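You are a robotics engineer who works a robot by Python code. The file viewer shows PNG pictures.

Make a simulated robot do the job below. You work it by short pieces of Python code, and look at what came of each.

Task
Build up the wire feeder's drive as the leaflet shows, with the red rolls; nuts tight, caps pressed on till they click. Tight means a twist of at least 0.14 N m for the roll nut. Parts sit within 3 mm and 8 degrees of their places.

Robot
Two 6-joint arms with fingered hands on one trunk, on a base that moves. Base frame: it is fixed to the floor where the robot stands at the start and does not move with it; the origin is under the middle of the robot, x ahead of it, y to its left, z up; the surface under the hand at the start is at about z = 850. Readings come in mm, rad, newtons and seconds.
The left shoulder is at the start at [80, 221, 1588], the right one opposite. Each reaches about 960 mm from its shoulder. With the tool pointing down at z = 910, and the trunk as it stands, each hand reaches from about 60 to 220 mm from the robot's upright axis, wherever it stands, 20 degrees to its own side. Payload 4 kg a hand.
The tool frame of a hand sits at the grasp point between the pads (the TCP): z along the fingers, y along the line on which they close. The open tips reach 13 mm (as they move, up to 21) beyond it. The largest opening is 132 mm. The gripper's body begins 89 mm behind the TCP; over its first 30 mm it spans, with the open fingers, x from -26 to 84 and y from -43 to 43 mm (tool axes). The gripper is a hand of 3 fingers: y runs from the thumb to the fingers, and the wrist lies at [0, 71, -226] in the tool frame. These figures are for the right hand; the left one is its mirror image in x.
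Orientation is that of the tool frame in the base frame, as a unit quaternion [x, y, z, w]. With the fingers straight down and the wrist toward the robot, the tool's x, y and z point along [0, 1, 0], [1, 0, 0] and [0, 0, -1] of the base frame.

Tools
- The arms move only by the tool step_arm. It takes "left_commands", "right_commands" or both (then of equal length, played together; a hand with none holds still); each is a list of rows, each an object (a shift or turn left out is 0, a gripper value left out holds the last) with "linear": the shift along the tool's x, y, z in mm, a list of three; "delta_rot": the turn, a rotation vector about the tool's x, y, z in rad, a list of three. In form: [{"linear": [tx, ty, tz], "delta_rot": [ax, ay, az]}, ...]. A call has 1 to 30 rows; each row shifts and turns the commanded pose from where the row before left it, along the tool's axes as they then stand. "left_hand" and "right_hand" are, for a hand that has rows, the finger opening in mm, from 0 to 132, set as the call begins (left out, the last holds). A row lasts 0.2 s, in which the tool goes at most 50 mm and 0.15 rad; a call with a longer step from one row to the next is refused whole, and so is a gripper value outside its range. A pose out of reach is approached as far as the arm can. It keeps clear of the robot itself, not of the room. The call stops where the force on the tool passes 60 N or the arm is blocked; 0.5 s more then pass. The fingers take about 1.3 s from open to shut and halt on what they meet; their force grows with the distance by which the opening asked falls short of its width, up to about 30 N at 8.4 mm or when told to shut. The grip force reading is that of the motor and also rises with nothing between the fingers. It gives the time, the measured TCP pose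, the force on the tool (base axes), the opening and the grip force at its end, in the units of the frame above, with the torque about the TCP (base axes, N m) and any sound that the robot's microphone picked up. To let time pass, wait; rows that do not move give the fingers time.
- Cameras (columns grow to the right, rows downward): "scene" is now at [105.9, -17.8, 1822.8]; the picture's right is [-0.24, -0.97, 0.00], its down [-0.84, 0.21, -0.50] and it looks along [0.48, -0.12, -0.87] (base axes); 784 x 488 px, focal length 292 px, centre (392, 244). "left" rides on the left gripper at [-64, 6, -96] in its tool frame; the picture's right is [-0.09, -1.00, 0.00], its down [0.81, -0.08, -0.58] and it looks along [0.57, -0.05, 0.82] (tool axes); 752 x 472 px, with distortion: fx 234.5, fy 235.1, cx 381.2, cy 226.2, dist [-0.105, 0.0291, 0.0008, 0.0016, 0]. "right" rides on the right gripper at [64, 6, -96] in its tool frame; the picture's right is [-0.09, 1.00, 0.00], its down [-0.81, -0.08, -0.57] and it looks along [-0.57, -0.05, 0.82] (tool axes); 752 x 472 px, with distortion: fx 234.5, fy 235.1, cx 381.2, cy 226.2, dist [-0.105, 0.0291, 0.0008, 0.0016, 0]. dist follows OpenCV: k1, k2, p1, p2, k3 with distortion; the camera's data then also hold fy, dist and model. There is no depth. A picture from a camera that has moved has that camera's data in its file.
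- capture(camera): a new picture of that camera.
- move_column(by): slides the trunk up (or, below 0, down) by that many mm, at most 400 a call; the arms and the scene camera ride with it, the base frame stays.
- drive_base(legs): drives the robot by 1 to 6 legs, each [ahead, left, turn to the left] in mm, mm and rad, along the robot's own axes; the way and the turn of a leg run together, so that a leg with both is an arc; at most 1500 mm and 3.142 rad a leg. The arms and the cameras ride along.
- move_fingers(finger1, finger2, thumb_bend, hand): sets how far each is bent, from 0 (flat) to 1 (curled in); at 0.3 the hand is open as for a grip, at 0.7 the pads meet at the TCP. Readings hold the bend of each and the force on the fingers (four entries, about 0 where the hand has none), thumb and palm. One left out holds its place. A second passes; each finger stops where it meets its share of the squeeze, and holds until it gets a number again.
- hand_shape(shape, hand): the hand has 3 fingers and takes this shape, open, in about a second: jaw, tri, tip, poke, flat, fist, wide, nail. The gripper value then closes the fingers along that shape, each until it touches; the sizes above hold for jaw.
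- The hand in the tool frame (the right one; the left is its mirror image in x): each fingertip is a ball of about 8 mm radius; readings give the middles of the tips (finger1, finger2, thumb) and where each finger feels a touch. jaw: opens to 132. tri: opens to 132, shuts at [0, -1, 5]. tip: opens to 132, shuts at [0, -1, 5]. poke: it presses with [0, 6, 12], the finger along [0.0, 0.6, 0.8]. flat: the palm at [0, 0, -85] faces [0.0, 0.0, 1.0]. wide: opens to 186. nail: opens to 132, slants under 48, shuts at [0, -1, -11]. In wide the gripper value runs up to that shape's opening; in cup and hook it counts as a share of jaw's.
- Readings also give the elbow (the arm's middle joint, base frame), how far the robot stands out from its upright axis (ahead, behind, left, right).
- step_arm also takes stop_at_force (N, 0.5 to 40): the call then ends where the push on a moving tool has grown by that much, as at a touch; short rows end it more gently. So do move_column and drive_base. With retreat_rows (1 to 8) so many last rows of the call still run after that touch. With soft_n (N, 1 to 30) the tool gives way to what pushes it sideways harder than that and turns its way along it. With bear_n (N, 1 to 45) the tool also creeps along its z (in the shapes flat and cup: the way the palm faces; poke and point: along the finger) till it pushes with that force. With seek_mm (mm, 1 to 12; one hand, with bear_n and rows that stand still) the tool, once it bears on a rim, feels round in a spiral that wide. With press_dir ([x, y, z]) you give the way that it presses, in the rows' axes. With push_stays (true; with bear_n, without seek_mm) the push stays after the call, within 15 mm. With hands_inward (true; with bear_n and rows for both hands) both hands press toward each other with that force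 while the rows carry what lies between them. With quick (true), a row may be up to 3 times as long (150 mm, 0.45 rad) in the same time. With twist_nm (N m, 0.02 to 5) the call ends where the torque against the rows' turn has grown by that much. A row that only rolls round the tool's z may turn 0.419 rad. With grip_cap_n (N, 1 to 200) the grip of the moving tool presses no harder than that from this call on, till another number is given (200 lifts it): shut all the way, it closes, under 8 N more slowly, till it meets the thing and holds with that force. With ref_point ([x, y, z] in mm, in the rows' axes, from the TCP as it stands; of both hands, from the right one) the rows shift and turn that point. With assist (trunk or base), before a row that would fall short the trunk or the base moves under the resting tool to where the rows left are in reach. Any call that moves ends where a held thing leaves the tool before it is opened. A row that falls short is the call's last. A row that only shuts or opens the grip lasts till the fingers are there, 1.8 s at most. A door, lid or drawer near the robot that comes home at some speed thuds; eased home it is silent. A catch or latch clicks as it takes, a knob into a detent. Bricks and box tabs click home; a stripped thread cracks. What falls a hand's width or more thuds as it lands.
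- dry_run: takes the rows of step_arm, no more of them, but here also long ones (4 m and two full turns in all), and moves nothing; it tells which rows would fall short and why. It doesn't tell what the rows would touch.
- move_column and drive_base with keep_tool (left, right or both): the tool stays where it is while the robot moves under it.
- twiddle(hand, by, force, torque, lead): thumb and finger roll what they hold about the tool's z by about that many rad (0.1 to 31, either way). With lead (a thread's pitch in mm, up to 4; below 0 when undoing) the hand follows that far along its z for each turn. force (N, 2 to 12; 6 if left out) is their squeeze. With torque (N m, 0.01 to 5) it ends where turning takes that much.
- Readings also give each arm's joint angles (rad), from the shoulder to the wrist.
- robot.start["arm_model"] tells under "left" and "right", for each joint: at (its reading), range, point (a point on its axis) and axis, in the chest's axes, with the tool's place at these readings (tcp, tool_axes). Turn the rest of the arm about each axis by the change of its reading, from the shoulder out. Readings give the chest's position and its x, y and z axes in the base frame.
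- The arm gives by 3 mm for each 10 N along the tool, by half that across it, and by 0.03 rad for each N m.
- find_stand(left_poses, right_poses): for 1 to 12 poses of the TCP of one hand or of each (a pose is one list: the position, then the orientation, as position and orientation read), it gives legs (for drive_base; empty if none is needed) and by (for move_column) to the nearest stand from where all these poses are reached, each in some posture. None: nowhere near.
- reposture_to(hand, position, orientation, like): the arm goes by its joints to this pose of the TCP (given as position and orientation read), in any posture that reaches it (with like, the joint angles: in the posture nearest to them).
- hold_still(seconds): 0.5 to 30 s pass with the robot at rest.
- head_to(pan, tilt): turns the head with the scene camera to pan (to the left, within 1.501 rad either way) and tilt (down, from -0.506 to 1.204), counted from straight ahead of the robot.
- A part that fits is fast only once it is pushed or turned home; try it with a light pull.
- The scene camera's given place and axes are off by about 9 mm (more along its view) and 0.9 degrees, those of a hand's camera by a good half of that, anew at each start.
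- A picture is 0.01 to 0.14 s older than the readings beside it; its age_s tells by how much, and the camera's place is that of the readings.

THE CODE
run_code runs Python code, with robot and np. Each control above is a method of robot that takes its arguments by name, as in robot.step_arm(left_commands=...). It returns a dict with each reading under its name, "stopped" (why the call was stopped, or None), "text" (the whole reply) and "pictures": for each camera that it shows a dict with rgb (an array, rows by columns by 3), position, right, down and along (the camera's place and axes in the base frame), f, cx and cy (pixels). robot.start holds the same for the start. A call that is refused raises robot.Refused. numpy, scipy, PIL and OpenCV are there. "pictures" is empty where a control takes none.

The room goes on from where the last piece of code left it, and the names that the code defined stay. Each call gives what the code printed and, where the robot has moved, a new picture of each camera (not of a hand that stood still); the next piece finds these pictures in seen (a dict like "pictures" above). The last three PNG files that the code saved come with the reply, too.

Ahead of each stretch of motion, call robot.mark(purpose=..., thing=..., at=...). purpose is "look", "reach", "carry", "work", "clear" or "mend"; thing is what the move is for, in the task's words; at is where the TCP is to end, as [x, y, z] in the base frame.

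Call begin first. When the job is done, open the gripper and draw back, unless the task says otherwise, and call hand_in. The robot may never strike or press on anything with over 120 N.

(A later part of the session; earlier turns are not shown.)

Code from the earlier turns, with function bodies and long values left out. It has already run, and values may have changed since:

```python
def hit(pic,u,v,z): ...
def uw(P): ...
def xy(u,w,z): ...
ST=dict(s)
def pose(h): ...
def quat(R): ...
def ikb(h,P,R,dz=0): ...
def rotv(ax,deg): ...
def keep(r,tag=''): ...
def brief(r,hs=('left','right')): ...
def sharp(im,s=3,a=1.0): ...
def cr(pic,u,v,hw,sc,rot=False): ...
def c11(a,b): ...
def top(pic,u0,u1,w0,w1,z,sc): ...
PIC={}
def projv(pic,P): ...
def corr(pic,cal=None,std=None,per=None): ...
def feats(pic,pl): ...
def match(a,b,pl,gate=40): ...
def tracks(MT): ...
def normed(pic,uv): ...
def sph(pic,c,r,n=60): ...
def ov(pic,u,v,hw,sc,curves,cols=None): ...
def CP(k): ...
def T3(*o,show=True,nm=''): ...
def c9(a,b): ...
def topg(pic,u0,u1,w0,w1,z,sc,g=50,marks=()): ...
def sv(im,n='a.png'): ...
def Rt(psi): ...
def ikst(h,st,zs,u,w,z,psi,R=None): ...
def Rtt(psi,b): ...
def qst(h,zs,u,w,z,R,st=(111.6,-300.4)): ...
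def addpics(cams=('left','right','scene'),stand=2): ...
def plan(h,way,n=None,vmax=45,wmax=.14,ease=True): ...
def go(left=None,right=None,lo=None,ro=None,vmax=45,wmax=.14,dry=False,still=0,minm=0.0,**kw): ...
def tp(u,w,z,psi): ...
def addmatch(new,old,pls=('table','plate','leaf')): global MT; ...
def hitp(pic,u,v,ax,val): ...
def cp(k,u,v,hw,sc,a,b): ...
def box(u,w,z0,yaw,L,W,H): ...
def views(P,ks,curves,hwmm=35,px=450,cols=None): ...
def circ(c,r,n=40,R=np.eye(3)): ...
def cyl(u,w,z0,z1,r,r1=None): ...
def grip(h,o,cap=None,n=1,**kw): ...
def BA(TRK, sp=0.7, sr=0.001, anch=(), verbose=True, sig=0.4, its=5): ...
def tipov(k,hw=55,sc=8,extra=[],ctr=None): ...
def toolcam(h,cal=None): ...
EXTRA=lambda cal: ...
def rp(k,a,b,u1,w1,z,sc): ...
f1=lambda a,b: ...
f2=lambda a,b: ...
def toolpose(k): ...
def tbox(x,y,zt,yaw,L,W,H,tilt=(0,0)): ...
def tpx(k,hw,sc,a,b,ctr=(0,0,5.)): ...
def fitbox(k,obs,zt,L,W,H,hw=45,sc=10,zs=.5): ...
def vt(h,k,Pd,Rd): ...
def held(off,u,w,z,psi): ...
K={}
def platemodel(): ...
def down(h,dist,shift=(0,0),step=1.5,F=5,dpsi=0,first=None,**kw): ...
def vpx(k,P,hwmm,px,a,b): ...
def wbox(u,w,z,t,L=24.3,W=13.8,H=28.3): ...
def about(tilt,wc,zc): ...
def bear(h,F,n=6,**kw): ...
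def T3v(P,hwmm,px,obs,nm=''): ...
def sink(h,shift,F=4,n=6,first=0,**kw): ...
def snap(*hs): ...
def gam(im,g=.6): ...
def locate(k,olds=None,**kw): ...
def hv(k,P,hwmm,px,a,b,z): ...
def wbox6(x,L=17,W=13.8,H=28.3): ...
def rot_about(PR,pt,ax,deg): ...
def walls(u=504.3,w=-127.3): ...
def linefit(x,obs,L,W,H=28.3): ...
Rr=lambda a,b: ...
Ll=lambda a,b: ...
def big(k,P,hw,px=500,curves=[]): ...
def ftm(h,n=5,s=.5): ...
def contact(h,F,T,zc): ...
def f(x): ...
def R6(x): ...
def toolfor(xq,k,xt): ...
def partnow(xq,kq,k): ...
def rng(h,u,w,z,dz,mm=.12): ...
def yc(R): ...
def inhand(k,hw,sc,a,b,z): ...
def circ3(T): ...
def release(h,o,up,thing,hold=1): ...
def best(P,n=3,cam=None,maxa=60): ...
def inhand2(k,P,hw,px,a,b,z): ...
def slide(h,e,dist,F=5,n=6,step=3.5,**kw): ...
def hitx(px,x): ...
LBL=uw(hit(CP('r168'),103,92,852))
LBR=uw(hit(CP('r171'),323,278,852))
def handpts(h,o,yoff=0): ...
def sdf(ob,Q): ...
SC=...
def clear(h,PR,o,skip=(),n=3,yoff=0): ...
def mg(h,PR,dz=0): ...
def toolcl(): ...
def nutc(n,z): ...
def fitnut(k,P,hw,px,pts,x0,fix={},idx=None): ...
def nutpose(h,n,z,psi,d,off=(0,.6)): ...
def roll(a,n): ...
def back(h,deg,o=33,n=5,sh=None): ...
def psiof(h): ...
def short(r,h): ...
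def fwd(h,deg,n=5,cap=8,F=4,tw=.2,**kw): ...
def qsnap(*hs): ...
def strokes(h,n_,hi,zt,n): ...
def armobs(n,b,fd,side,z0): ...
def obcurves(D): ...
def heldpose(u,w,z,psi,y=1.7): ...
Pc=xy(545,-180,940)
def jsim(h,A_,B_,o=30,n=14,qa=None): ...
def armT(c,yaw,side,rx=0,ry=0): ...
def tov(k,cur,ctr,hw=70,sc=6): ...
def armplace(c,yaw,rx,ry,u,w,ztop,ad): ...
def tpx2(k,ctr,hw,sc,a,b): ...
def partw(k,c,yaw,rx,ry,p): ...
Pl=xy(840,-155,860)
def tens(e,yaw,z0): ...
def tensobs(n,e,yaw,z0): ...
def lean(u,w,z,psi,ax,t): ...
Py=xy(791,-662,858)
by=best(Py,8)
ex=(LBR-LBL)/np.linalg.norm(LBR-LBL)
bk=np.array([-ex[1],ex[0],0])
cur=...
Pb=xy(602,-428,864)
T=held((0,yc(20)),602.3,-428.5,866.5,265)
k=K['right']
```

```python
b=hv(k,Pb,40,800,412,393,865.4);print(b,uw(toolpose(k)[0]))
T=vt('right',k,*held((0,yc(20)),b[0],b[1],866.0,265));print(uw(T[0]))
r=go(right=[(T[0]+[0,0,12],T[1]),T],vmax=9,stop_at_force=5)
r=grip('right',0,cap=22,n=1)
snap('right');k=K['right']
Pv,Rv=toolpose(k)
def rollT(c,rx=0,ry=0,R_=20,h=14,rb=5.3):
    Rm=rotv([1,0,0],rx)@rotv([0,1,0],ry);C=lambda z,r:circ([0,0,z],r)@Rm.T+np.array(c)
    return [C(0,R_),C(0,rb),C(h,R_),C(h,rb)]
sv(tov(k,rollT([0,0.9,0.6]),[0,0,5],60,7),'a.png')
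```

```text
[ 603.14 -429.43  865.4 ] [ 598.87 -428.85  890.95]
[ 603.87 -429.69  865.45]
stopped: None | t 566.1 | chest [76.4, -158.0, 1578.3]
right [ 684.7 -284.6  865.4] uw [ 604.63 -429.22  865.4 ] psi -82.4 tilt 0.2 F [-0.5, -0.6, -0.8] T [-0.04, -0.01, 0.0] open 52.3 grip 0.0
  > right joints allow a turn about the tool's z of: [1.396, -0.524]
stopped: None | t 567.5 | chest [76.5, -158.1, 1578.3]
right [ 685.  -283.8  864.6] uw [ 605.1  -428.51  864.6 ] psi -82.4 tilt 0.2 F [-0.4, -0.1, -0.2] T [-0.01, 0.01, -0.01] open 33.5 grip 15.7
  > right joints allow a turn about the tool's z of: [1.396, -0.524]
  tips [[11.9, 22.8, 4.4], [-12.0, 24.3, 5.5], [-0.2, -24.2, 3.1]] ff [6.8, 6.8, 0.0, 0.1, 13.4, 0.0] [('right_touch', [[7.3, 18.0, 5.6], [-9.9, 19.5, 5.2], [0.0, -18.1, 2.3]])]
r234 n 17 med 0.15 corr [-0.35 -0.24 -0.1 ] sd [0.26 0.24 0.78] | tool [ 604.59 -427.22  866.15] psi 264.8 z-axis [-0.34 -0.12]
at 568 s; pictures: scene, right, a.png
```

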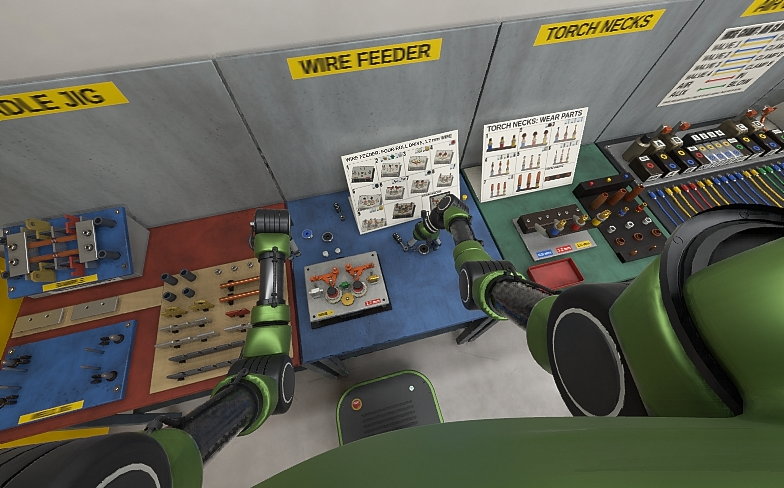

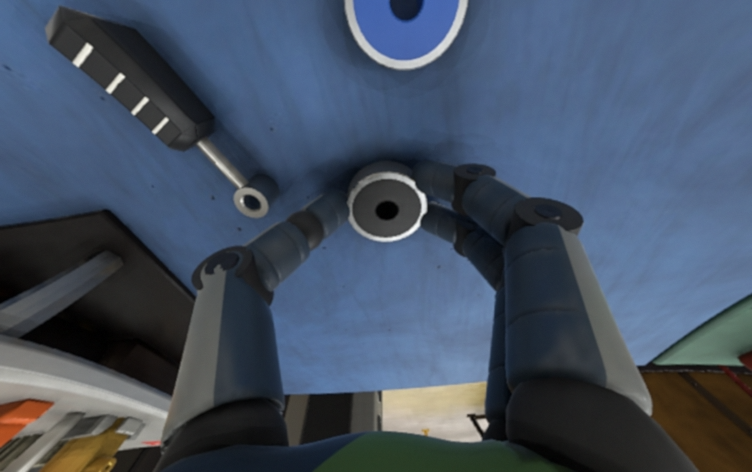

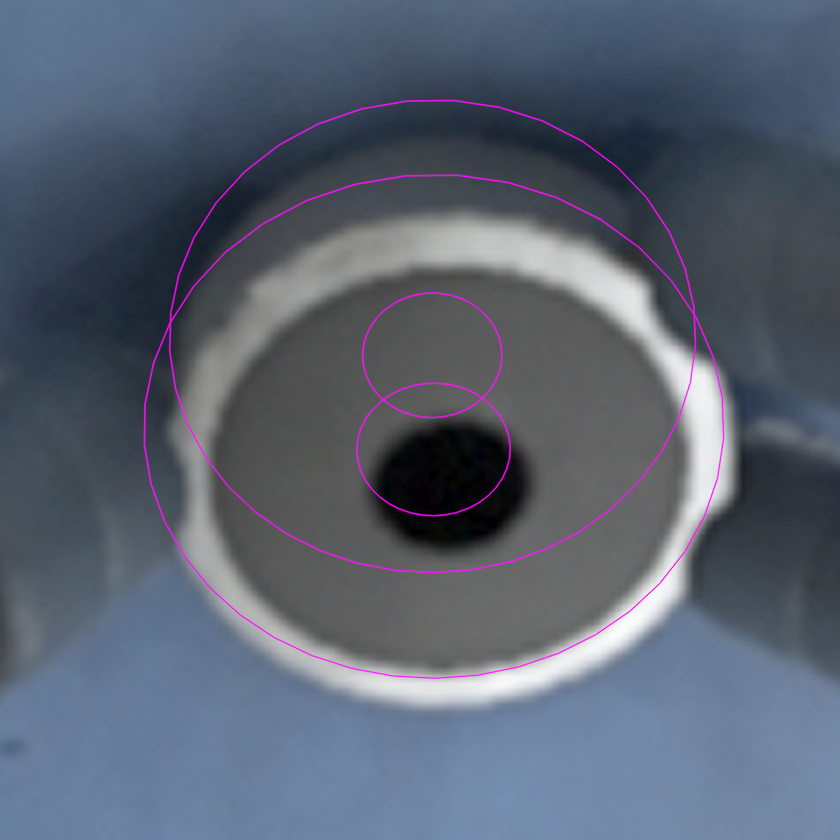

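```python
Pq=xy(565,-135,935);Pq2=xy(545,-100,935)
aR=uw(T3(('r224',*vpx('r224',Pc,60,900,582,341)),('r223',*vpx('r223',Pc,60,900,584,350)),('r229',*vpx('r229',Pq,75,1100,914,747)),('r230',*vpx('r230',Pq,75,1100,906,754)),('r232',*vpx('r232',Pq2,85,1100,1066,531)),nm='axR'))
print(hv('r232',Pq2,85,1100,549,762,aR[2]))
cR=hit(toolcam('right'),*tpx2(k,[0,0,5],60,7,450,486),0.8);print(cR)
sv(tov(k,rollT(cR),[0,0,5],60,7),'a.png')
for psi in (248,252,268,272,276,280):
    print(psi,[clear('right',held(cR,aR[0],aR[1],z,psi),36,n=1,skip=('Rst1','Rst2','Lst1','Lst2','Rab','Lab','Rbar','Lbar','gearL','gearR')) for z in (950,954,958)],clear('right',held(cR,aR[0],aR[1],958,psi),42,n=1))
```

```text
axR [ 524.26 -167.93  956.89] [0.34, 0.57, 0.28, 0.43, 0.23]
[523.99 -87.34 956.89]
[-3.09  1.83  0.8 ]
248 [[(-0.0, 'sockRt')], [(2.6, 'redR')], [(4.1, 'redR')]] [(2.8, 'sockRt')]
252 [[(-1.1, 'sockRt')], [(1.6, 'sockRt')], [(4.1, 'sockRt')]] [(1.8, 'sockRt')]
268 [[(0.2, 'sockRt')], [(1.7, 'sockRt')], [(3.7, 'sockRt')]] [(2.1, 'sockRt')]
272 [[(1.7, 'sockRt')], [(2.8, 'sockRt')], [(4.4, 'sockRt')]] [(3.3, 'sockRt')]
276 [[(3.2, 'sockRt')], [(4.2, 'sockRt')], [(5.4, 'sockRt')]] [(4.7, 'sockRt')]
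280 [[(2.7, 'sockM')], [(3.5, 'sockM')], [(4.7, 'sockM')]] [(3.7, 'sockM')]
at 568 s; pictures: a.png
```

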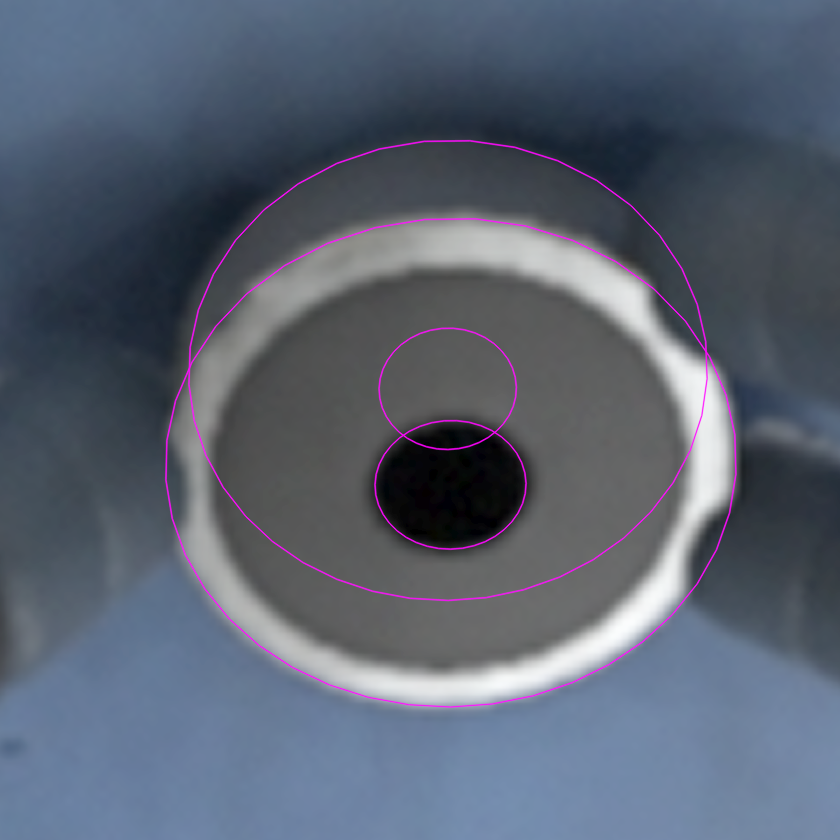

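```python
H=held(cR,aR[0],aR[1],977,276);P,R=pose('right')
robot.mark(purpose='carry',thing='black pressure roll (right)',at=held(cR,aR[0],aR[1],950,276)[0].tolist())
r=go(right=[(P+[0,0,40],R),tp(585,-360,975,268),tp(540,-200,992,275),(H[0]+[0,0,9],H[1]),H],vmax=38,still=1)
snap('right');k=K['right']
sv(tov(k,rollT(cR),[0,0,5],60,7),'a.png')
def landm(): return obcurves({k_:v for k_,v in SC.items() if k_ in('Rboss','Lboss','Rpi','Rpo','Lpi','Lpo')})+cyl(561.5,-105.4,943.5,951.2,3)+cyl(561.5,-150,943.5,951.2,3)+cyl(527.8,-218.8,922.3,943.5,3)+cyl(528,-36.3,922.3,943.5,3)
sv(big(k,xy(545,-160,945),70,1100,landm()+cyl(aR[0],aR[1],935.3,957,4.8,3)),'b.png')
```

```text
stopped: None | t 570.3 | chest [75.5, -156.9, 1578.5]
right [549.3 -44.4 978.1] uw [ 525.81 -164.99  978.1 ] psi -71.1 tilt 0.3 F [-0.2, 0.0, 0.0] T [0.01, 0.02, 0.04] open 33.6 grip 22.0
  > right joints allow a turn about the tool's z of: [1.047, -0.873]
r235 n 19 med 0.13 corr [0.08 0.06 0.14] sd [0.56 0.63 0.57] | tool [ 525.75 -164.03  979.15] psi 276.1 z-axis [ 0.09 -0.26]
at 570 s; pictures: scene, right, a.png, b.png
```

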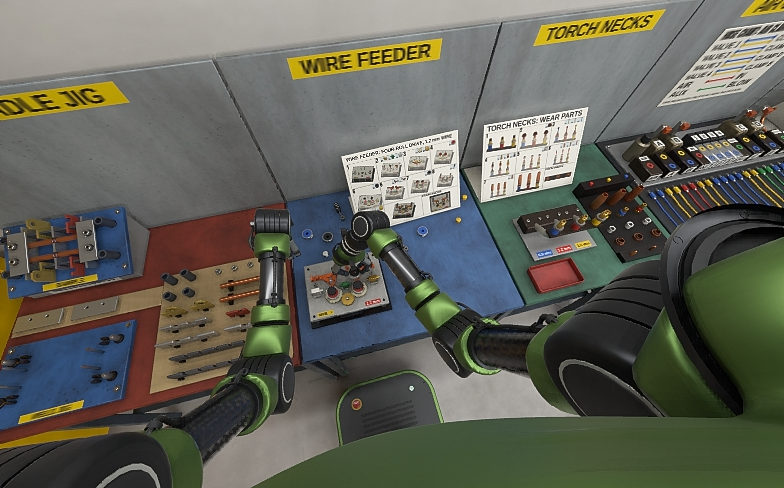

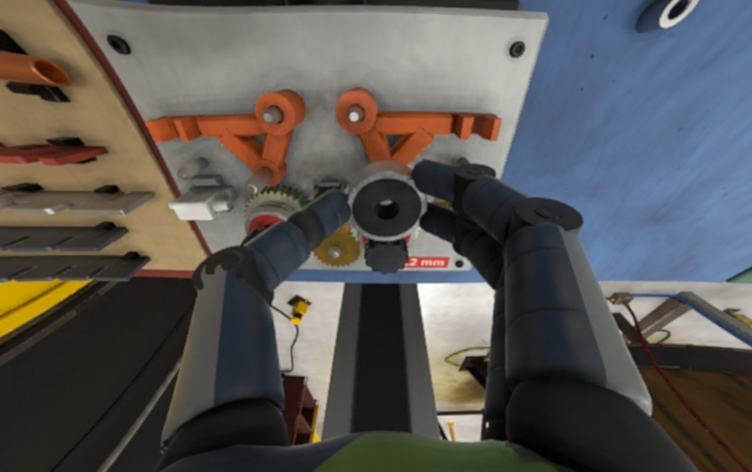

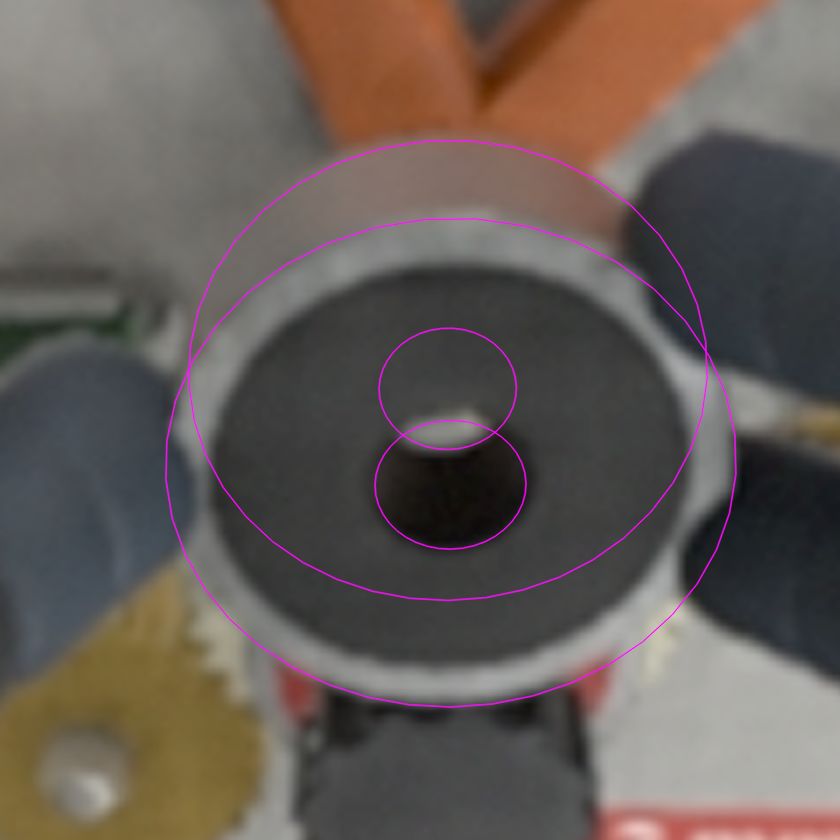

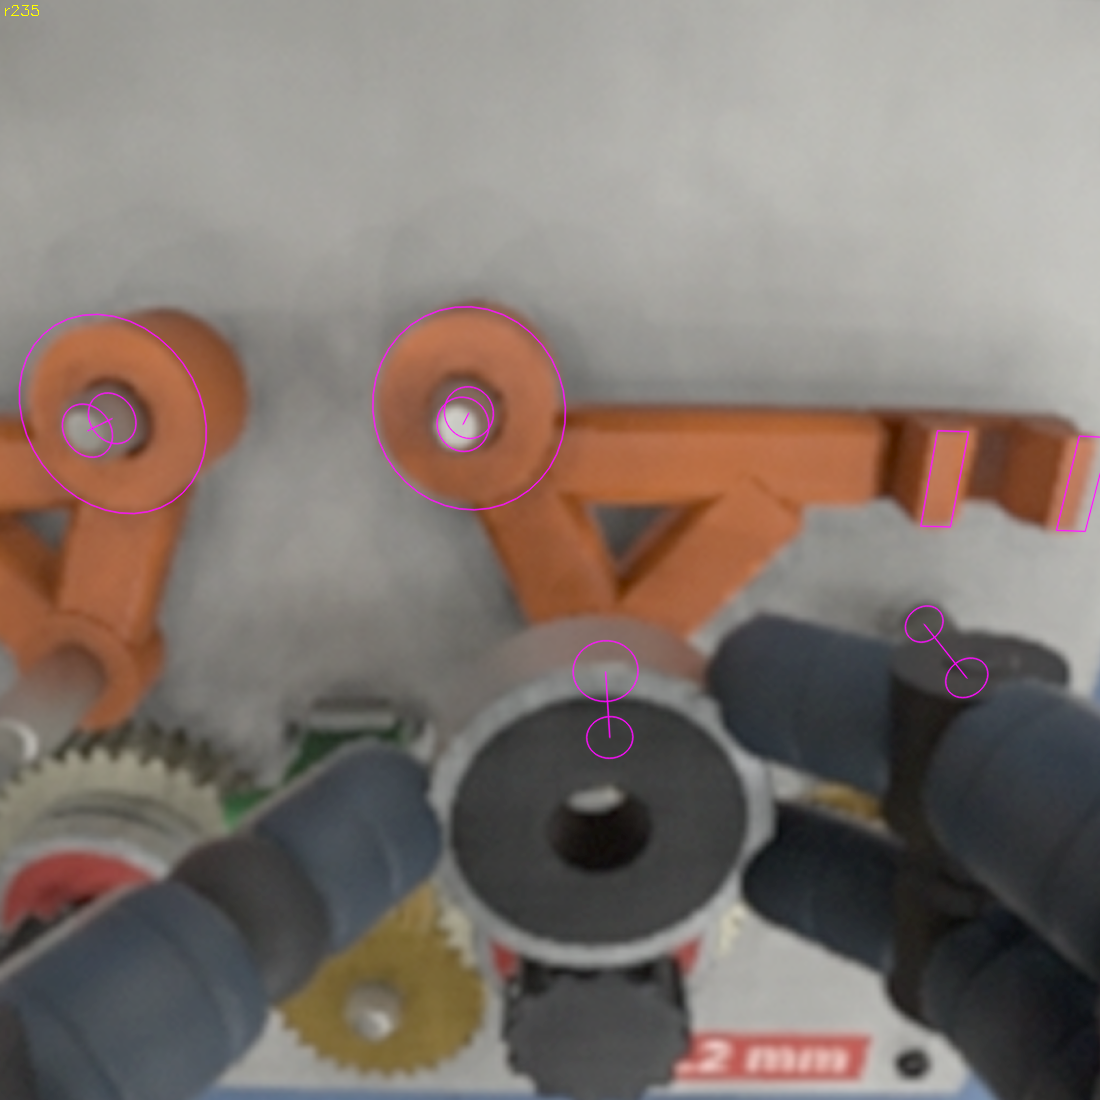

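```python
cR=hit(toolcam('right'),*tpx2(k,[0,0,5],60,7,450,482),0.9);print(cR)
def inw(k,p): Pv,Rv=toolpose(k);return uw(Pv+Rv@np.array(p,float))
print(inw(k,cR+[0,0,14]))
T=vt('right',k,*held(cR,aR[0],aR[1]+0.2,974.5,276));print(uw(T[0])-uw(pose('right')[0]))
r=go(right=[T],still=1)
snap('right');k=K['right'];print(inw(k,cR+[0,0,14]))
sv(big(k,xy(545,-160,945),70,1100,landm()+cyl(aR[0],aR[1],935.3,957,4.8,3)),'b.png')
```

```text
[-2.82  1.85  0.9 ]
[ 523.16 -166.24  964.25]
[ 1.12 -1.56 -4.65]
stopped: None | t 570.9 | chest [75.4, -156.8, 1578.5]
right [551.5 -45.7 975.3] uw [ 527.67 -166.75  975.3 ] psi -71.1 tilt 0.4 F [0.4, 0.2, -0.2] T [0.0, -0.04, 0.0] open 33.6 grip 22.1
  > right joints allow a turn about the tool's z of: [1.047, -0.873]
r236 n 29 med 0.17 corr [ 0.32 -0.67  0.22] sd [0.3  0.49 0.41] | tool [ 526.96 -165.74  975.79] psi 276.2 z-axis [0.12 0.17]
[ 524.38 -167.84  960.87]
at 571 s; pictures: scene, right, b.png
```

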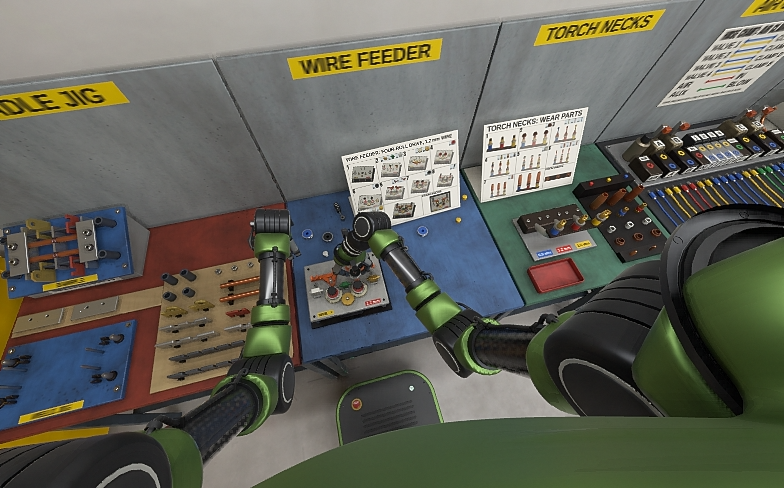

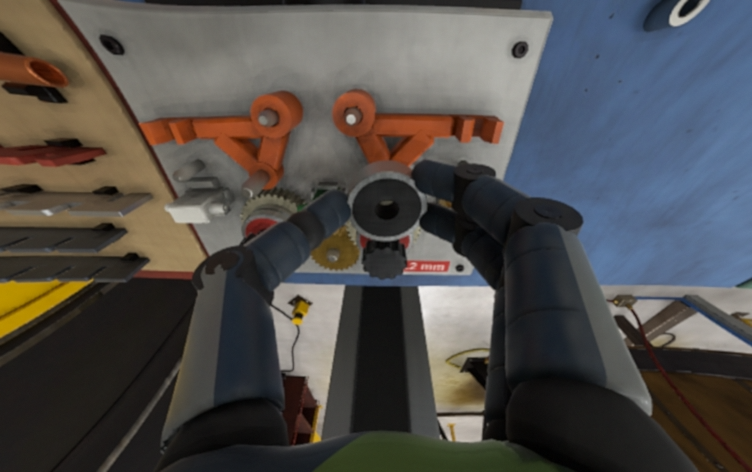

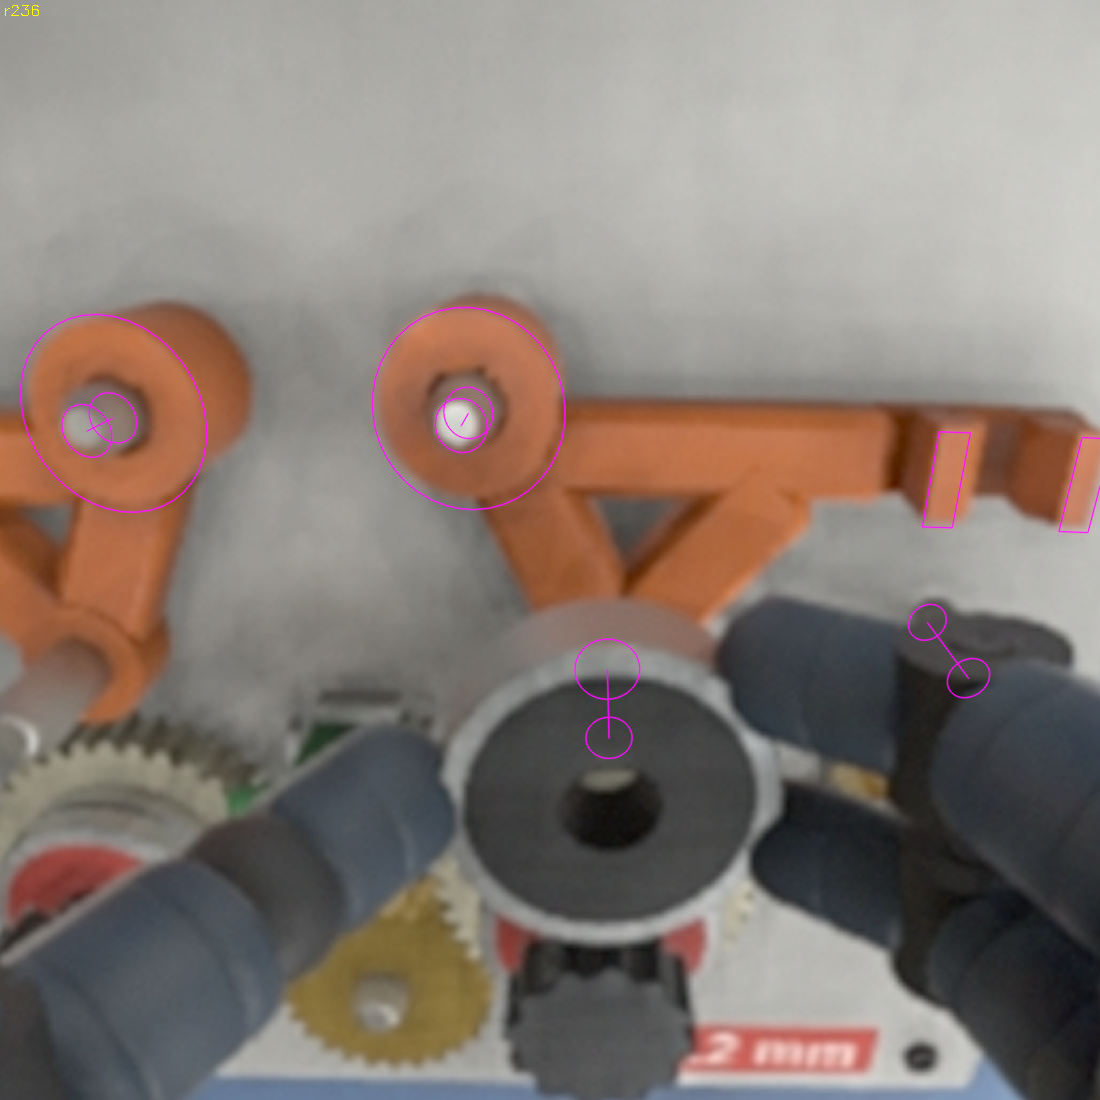

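```python
r=slide('right',(0.4,0.1),11,F=4,n=6,step=1.5)
snap('right');k=K['right'];print(inw(k,cR+[0,0,14]))
sv(big(k,xy(545,-160,945),70,1100,landm()+cyl(aR[0],aR[1],935.3,957,4.8,3)+[circ(xy(aR[0],aR[1],949.3),20)]),'b.png')
```

```text
stopped: None | t 574.4 | chest [74.5, -157.6, 1579.2]
right [550.5 -44.5 948. ] uw [ 526.96 -165.36  948.  ] psi -71.1 tilt 0.4 F [0.0, -0.9, 2.6] T [-0.04, -0.01, 0.01] open 33.8 grip 22.0
  > right joints allow a turn about the tool's z of: [1.047, -1.222]
  sank 27.299999999999955 ff [10.2, 11.3, 0.1, 0.0, 20.1, 0.0]
r237 n 65 med 0.11 corr [ 1.48  0.61 -0.38] sd [0.16 0.19 0.34] | tool [ 526.88 -165.89  948.13] psi 276.1 z-axis [0.26 0.2 ]
[ 524.34 -167.98  933.21]
at 574 s; pictures: scene, right, b.png
```

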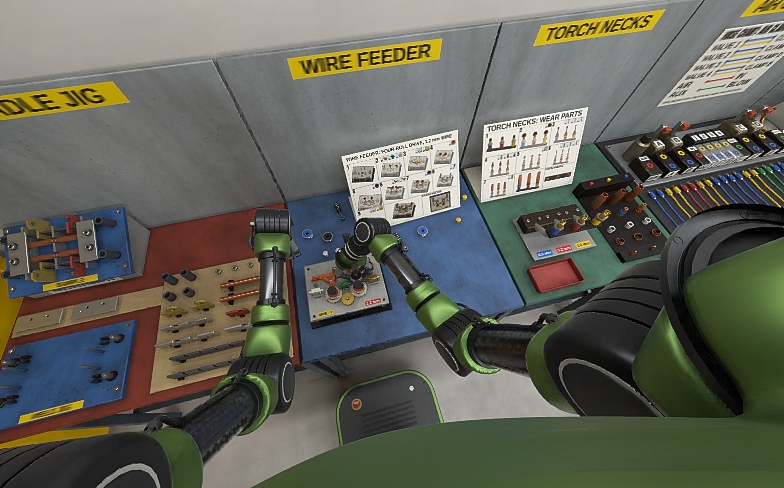

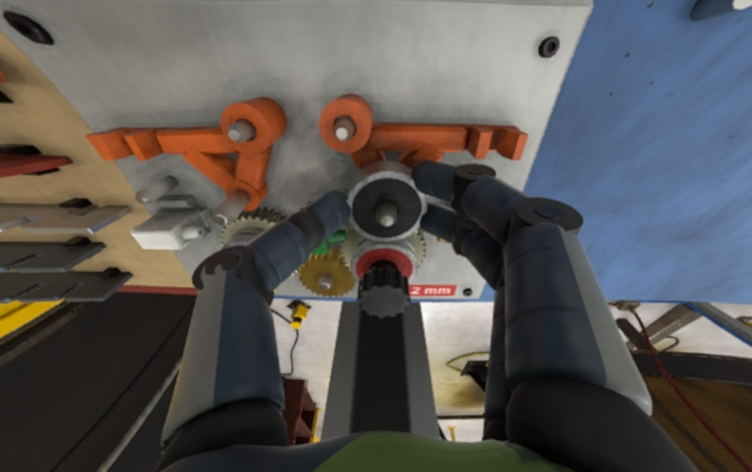

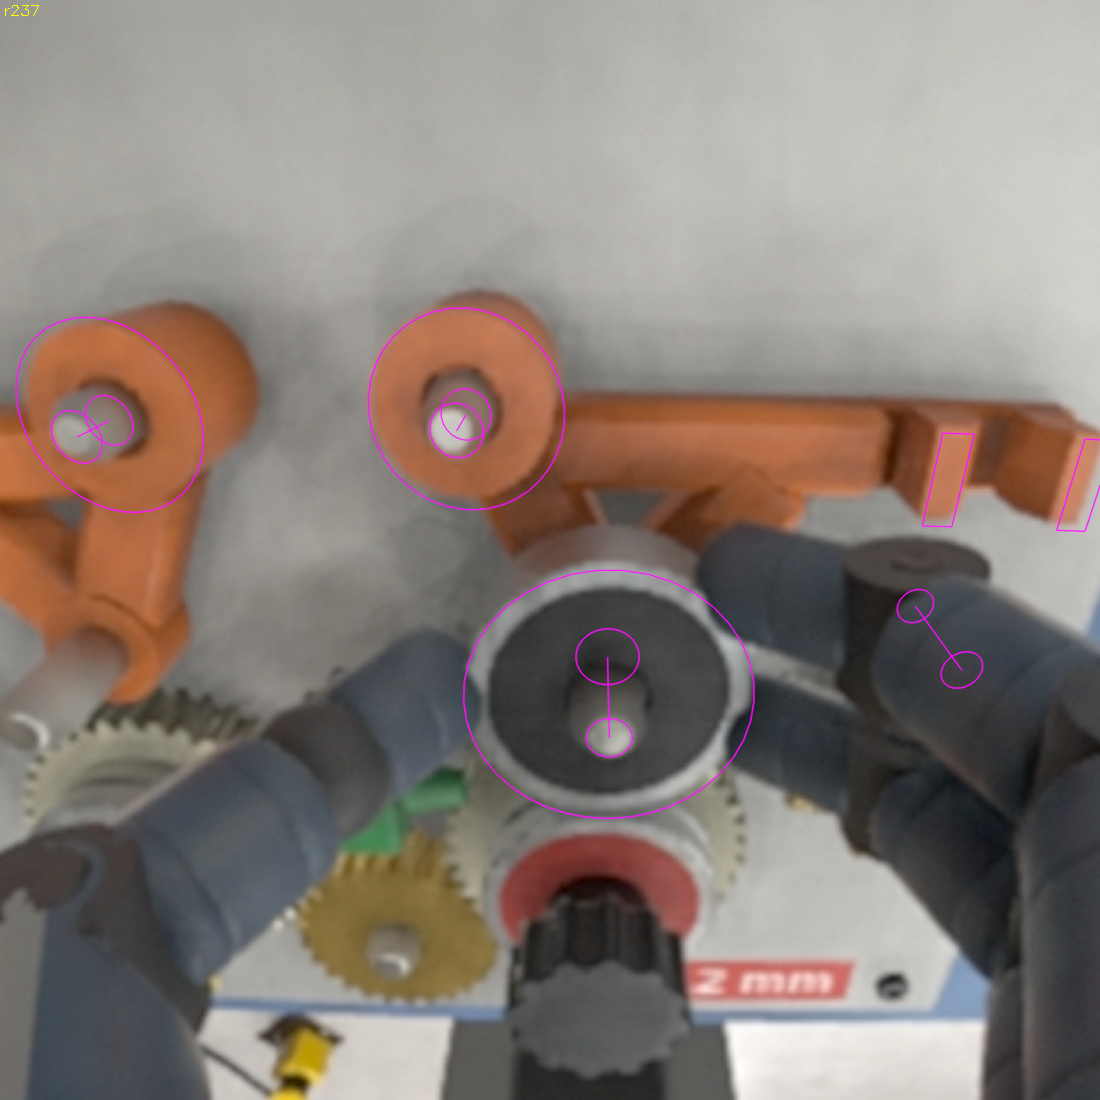

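```python
r=release('right',41,48,'black pressure roll (right)',hold=2)
qsnap('right');k=K['right']
sv(big(k,xy(545,-130,945),100,1100,landm()+cyl(aR[0],aR[1],947.5,957,4.8,3)+[circ(xy(aR[0],aR[1],947.5),20)]),'b.png')
SC['blackR']=('c',aR[0],aR[1],933.5,947.5,20)
print(ST['left_joint angles'],ST['left_shape'])
for dz in(-80,-100,-120,-140):
    print(dz,'pick',[(p,mg('left',tp(740,-93,866,p),dz)) for p in(115,130,145)],'place',mg('left',tp(526,-88,978,84),dz),mg('left',tp(526,-88,992,92),dz),'tensR',mg('right',tp(673,-347,869,289.5),dz),mg('right',tp(584,-219,970,270),dz))
q1=jsim('left',pose('left'),tp(735,-80,1030,125),o=37,qa=np.array(ST['left_joint angles']));print(q1)
PbL=xy(740,-93,862);bb=best(PbL,5);print(bb)
sv(np.hstack([big(x[1],PbL,35,450,cyl(740,-93,851.5,865.5,20)) for x in bb[:4]]),'a.png')
```

```text
stopped: None | t 576.7 | chest [74.8, -157.5, 1579.2]
right [549.4 -46.7 994.4] uw [ 525.4  -167.26  994.4 ] psi -71.1 tilt 0.3 F [-0.3, -0.1, 0.1] T [0.02, -0.01, -0.01] open 40.7 grip 0.1
  > right joints allow a turn about the tool's z of: [1.047, -0.873]
[-0.134, 0.209, 0.0, 1.522, -0.295, -1.091, -2.679] tip
-80 pick [(115, None), (130, 0.41), (145, 0.56)] place 0.23 0.28 tensR 0.44 0.38
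-100 pick [(115, 0.4), (130, 0.6), (145, 0.5)] place 0.19 0.24 tensR 0.36 0.34
-120 pick [(115, 0.59), (130, 0.73), (145, 0.46)] place 0.15 0.2 tensR 0.3 0.29
-140 pick [(115, 0.71), (130, 0.76), (145, 0.42)] place 0.1 0.15 tensR 0.24 0.25
0.00 [ 636.   11. 1012.] psi 196 tilt nan [(77.7, 'plate'), (79.7, 'Lpo')]
0.07 [ 654.  -32. 1014.] psi 211 tilt 16 [(80.7, 'plate'), (87.0, 'Lpi')]
0.14 [ 678.  -69. 1026.] psi 224 tilt 30 [(102.2, 'plate'), (107.1, 'Lboss')]
0.21 [ 707.  -95. 1045.] psi 237 tilt 44 [(133.1, 'Lpo'), (136.2, 'Lpi')]
0.29 [ 738. -108. 1065.] psi 250 tilt 55 [(121.2, 'leaflet'), (140.7, 'Lpi')]
0.36 [ 769. -109. 1084.] psi 265 tilt 64 [(109.7, 'leaflet'), (151.5, 'pivL')]
0.43 [ 796.  -99. 1098.] psi 291 tilt 70 [(103.1, 'leaflet'), (139.0, 'wall')]
0.50 [ 817.  -82. 1103.] psi 340 tilt 72 [(112.0, 'leaflet'), (117.1, 'wall')]
0.57 [ 829.  -61. 1100.] psi 29 tilt 70 [(106.5, 'wall'), (133.7, 'leaflet')]
0.64 [ 831.  -42. 1089.] psi 54 tilt 64 [(102.0, 'wall'), (141.8, 'leaflet')]
0.71 [ 824.  -29. 1073.] psi 70 tilt 55 [(108.7, 'wall'), (137.0, 'leaflet')]
0.79 [ 808.  -25. 1055.] psi 83 tilt 44 [(126.9, 'wall'), (130.2, 'leaflet')]
0.86 [ 785.  -33. 1040.] psi 96 tilt 30 [(122.4, 'leaflet'), (138.0, 'wall')]
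0.93 [ 760.  -51. 1030.] psi 110 tilt 16 [(113.8, 'leaflet'), (137.2, 'wall')]
1.00 [ 735.  -79. 1030.] psi 125 tilt nan [(105.5, 'leaflet'), (138.3, 'plate')]
[-0.13  0.6   0.    0.97  0.56 -1.13  2.18]
[(96, 'l179', 402, 53), (96, 'l180', 398, 50), (152, 'l178', 397, 65), (177, 'l167', 128, 244), (178, 'l166', 123, 244)]
at 577 s; pictures: scene, right, b.png, a.png
```

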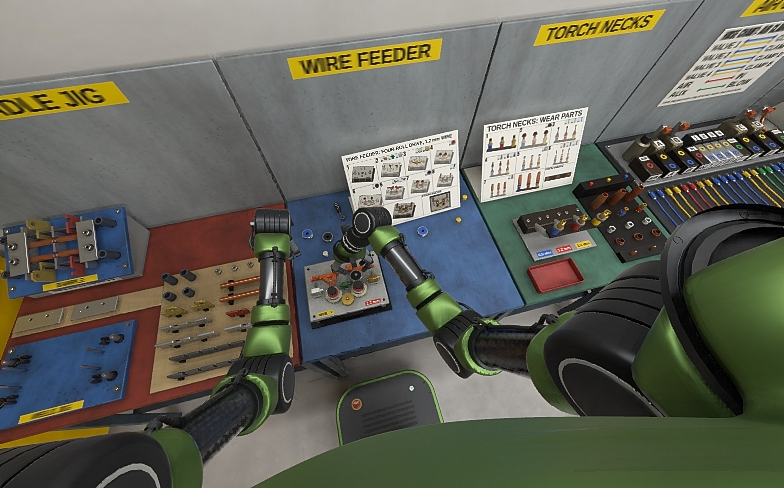

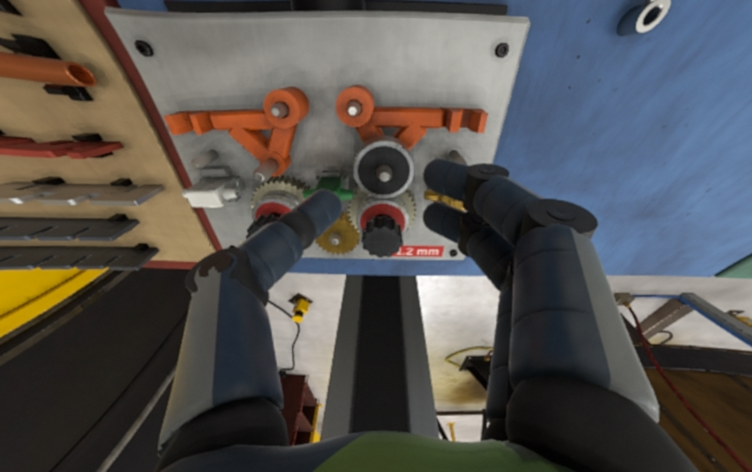

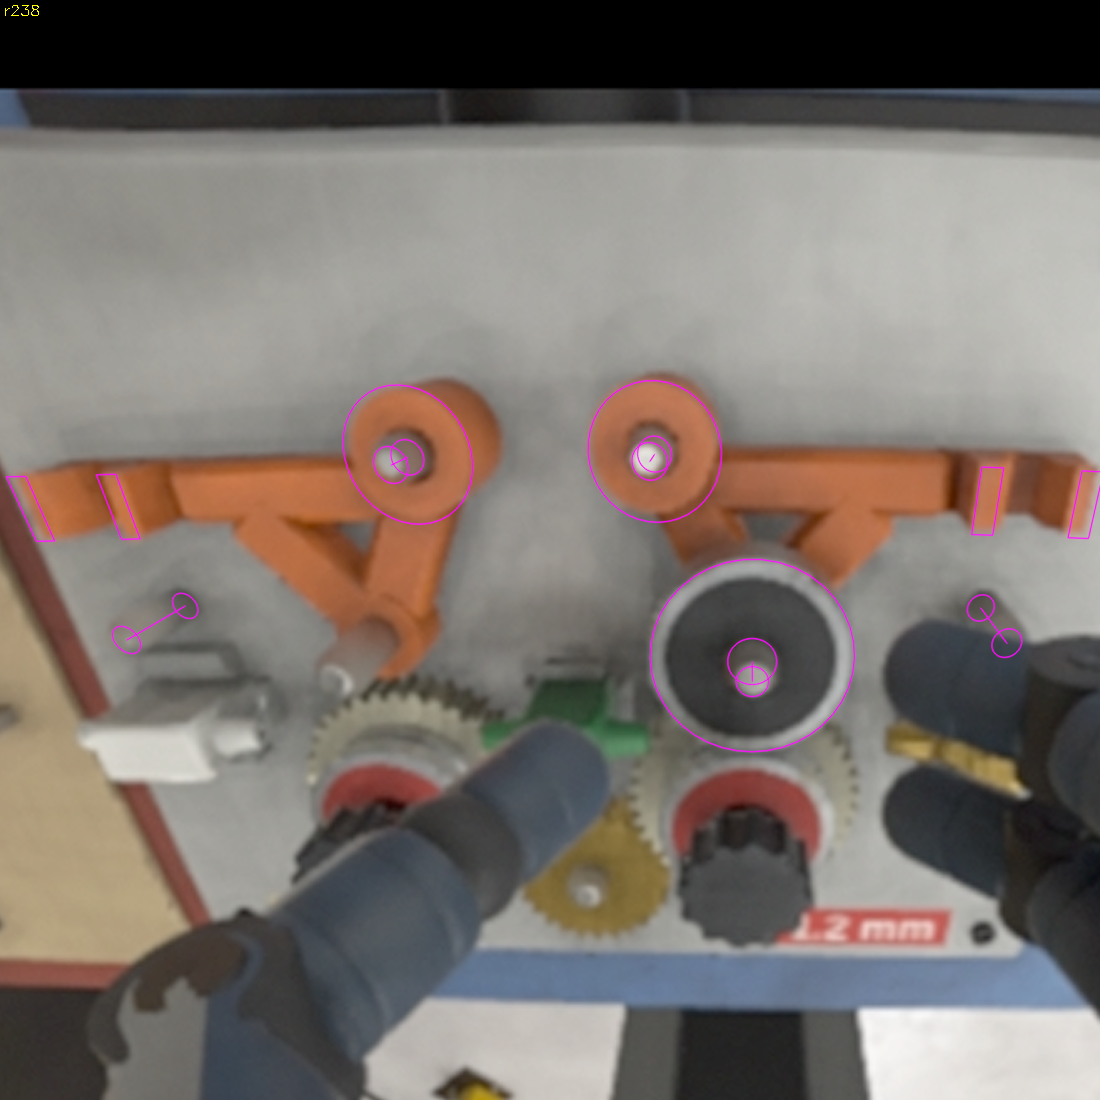

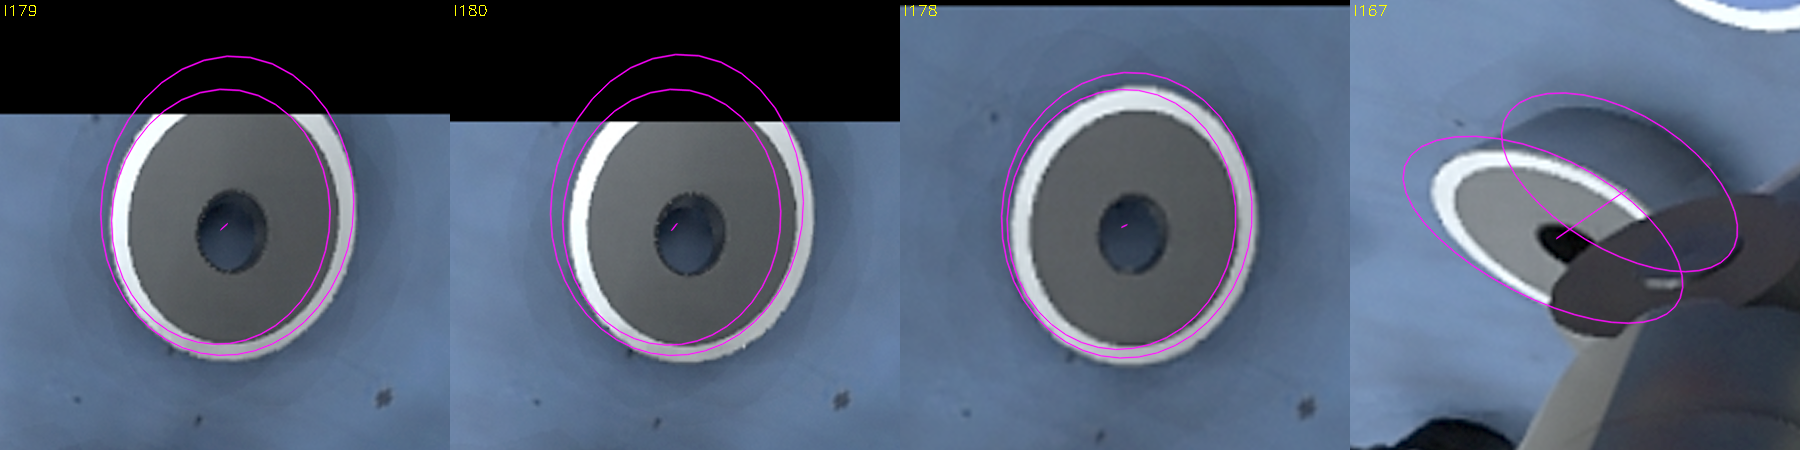

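```python
print(ST['left_fingertips'],ST['left_bend'],ST['left_opening']);print(ST['right_fingertips'],ST['right_bend'],ST['right_opening'])
for k_ in ['l178','l180','l187','l188','l190','l193']: print(k_,PIC[k_]['tips'].tolist())
print(clear('right',tp(673,-347,869,289.5),34,skip=('tRh','tRr'),n=4))
print(clear('left',tp(741,-94,866,128),52,skip=('blackL',),n=4))
aL=uw(T3(('r232',*vpx('r232',Pq2,85,1100,549,762)),('r235',*vpx('r235',xy(545,-160,945),70,1100,12,742)),('r237',*vpx('r237',xy(545,-160,945),70,1100,24,732)),('r238',*vpx('r238',xy(545,-130,945),100,1100,337,683)),nm='axL'))
```

```text
[[-12.0, 26.2, 5.0], [12.0, 26.2, 4.9], [0.5, -26.7, 3.7]] [0.59, 0.59, 0.59] 37.1
[[11.8, 28.2, 4.3], [-12.8, 28.0, 5.3], [-0.1, -29.1, 4.0]] [0.58, 0.58, 0.58] 40.7
l178 [[-13.2, 73.2, 4.7], [11.2, 71.8, 5.8], [0.1, -74.2, 4.0]]
l180 [[-12.3, 16.3, 4.9], [11.5, 14.7, 5.1], [0.0, -18.0, 2.9]]
l187 [[-12.5, 22.8, 6.2], [11.3, 23.5, 5.8], [-0.1, -23.9, 3.0]]
l188 [[-11.8, 24.7, 4.4], [11.6, 24.8, 4.6], [0.0, -26.2, 4.8]]
l190 [[-12.0, 24.1, 5.3], [11.8, 23.7, 4.8], [0.0, -24.9, 4.1]]
l193 [[-12.0, 15.6, 5.0], [12.1, 18.1, 5.1], [-0.3, -16.8, 3.9]]
[(34.5, 'tRe'), (35.3, 'blueR'), (39.4, 'leaflet'), (57.3, 'plate')]
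[(17.8, 'capW1'), (33.8, 'blueL'), (39.5, 'tLe'), (42.7, 'capW2')]
axL [523.05 -87.1  955.69] [0.12, 0.18, 0.3, 0.48]
at 577 s; pictures: none, as the robot has not moved
```

```python
robot.mark(purpose='reach',thing='right tensioner',at=xy(673,-347,869).tolist())
r=go(right=[tp(560,-215,1005,278),tp(672,-347,1012,284)],ro=36)
B_=tp(739,-94,1006,126);q1=ikb('left',*B_)[0][0];print(q1,mg('left',B_))
robot.mark(purpose='reach',thing='black pressure roll (left)',at=xy(741,-94,866).tolist())
r=keep(robot.reposture_to(hand='left',position=B_[0].tolist(),orientation=list(quat(B_[1])),like=q1.tolist()));brief(r);print(ST['left_joint angles'])
```

```text
stopped: None | t 578.5 | chest [77.7, -157.9, 1578.3]
right [ 732.9 -188.2 1011.1] uw [ 672.99 -345.9  1011.1 ] psi -63.2 tilt 0.3 F [-1.0, 0.1, -0.3] T [0.01, 0.02, -0.01] open 37.0 grip 0.0
  > right joints allow a turn about the tool's z of: [1.571, -4.363]
[-0.15  0.63  0.    0.87  0.56 -1.04  2.17] 0.83
stopped: None | t 584.9 | chest [78.0, -158.0, 1577.9]
left [ 740.5   71.4 1006. ] uw [ 737.92  -94.43 1006.  ] psi 138.5 tilt 0.1 F [-0.1, 0.6, 0.5] T [-0.04, 0.01, 0.0] open 37.1 grip 0.1
right [ 733.1 -188.1 1011. ] uw [ 673.21 -345.84 1011.  ] psi -63.2 tilt 0.1 F [0.0, 0.6, -0.2] T [-0.01, -0.02, 0.0] open 37.0 grip 0.1
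[-0.154, 0.614, 0.0, 0.892, 0.557, -1.049, 2.175]
at 585 s; pictures: scene, right, left
```

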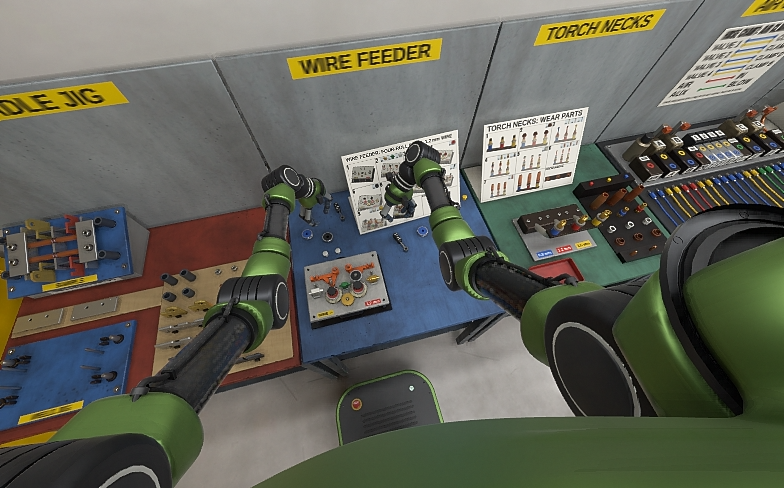

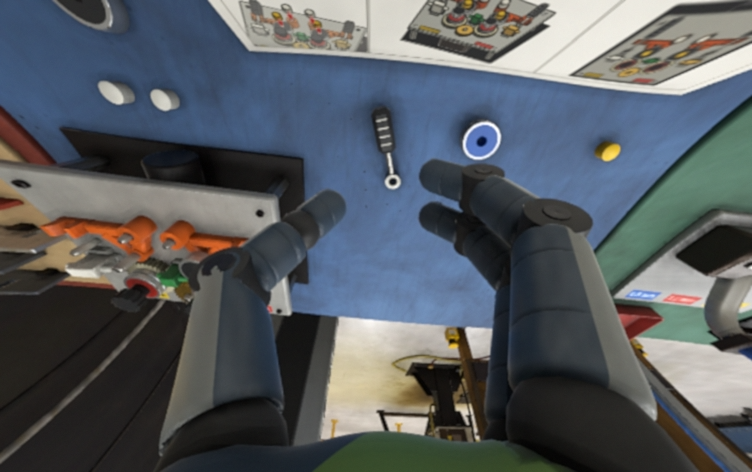

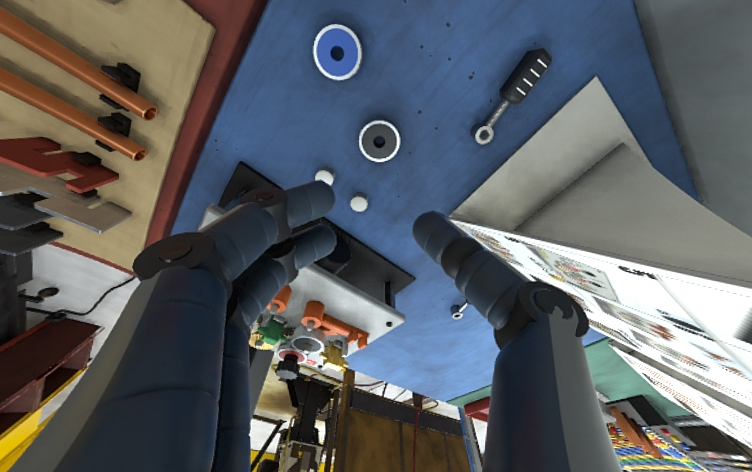

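```python
snap('left','right');kl0,kr0=K['left'],K['right']
print(clear('left',(pose('left')[0]-[0,0,100],pose('left')[1]),37),clear('right',(pose('right')[0]-[0,0,100],pose('right')[1]),37))
r=keep(robot.move_column(by=-100));brief(r)
snap('left','right');k=K['left']
sv(big(k,PbL,40,800,cyl(741,-94,851.5,865.5,20)+[circ(xy(741,-94,865.5),5.3)]),'a.png')
sv(gam(PIC[k]['rgb']),'b.png')
```

```text
l239 n 79 med 0.13 corr [-1.51 -0.29 -0.35] sd [0.31 0.31 0.38] | tool [ 738.88  -94.62 1006.39] psi 125.8 z-axis [-0.17  0.28]
r239 n 94 med 0.08 corr [ 0.53  0.73 -1.19] sd [0.3  0.28 0.3 ] | tool [ 672.57 -346.01 1011.82] psi 284.0 z-axis [-0.18 -0.05]
[(28.3, 'blackL'), (41.5, 'capW1'), (49.1, 'blueL')] [(27.4, 'tRh'), (38.0, 'tRr'), (48.2, 'tRe')]
stopped: None | t 586.7 | chest [77.4, -157.8, 1479.8]
left [740.6  71.4 906.6] uw [738.01 -94.45 906.6 ] psi 138.5 tilt 0.1 F [0.3, 0.3, 0.4] T [0.01, 0.02, 0.0] open 37.1 grip 0.0
right [ 732.8 -188.8  911.8] uw [ 672.76 -346.46  911.8 ] psi -63.2 tilt 0.2 F [0.1, -0.3, -0.1] T [0.0, 0.0, -0.01] open 37.0 grip 0.0
l240 n 63 med 0.09 corr [-0.57  0.47 -0.88] sd [0.23 0.21 0.29] | tool [738.64 -94.09 906.96] psi 125.8 z-axis [-0.16  0.28]
r240 n 70 med 0.07 corr [ 0.65 -0.42 -0.8 ] sd [0.19 0.2  0.27] | tool [ 672.05 -345.87  912.51] psi 284.0 z-axis [-0.19  0.04]
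at 587 s; pictures: scene, right, left, a.png, b.png
```

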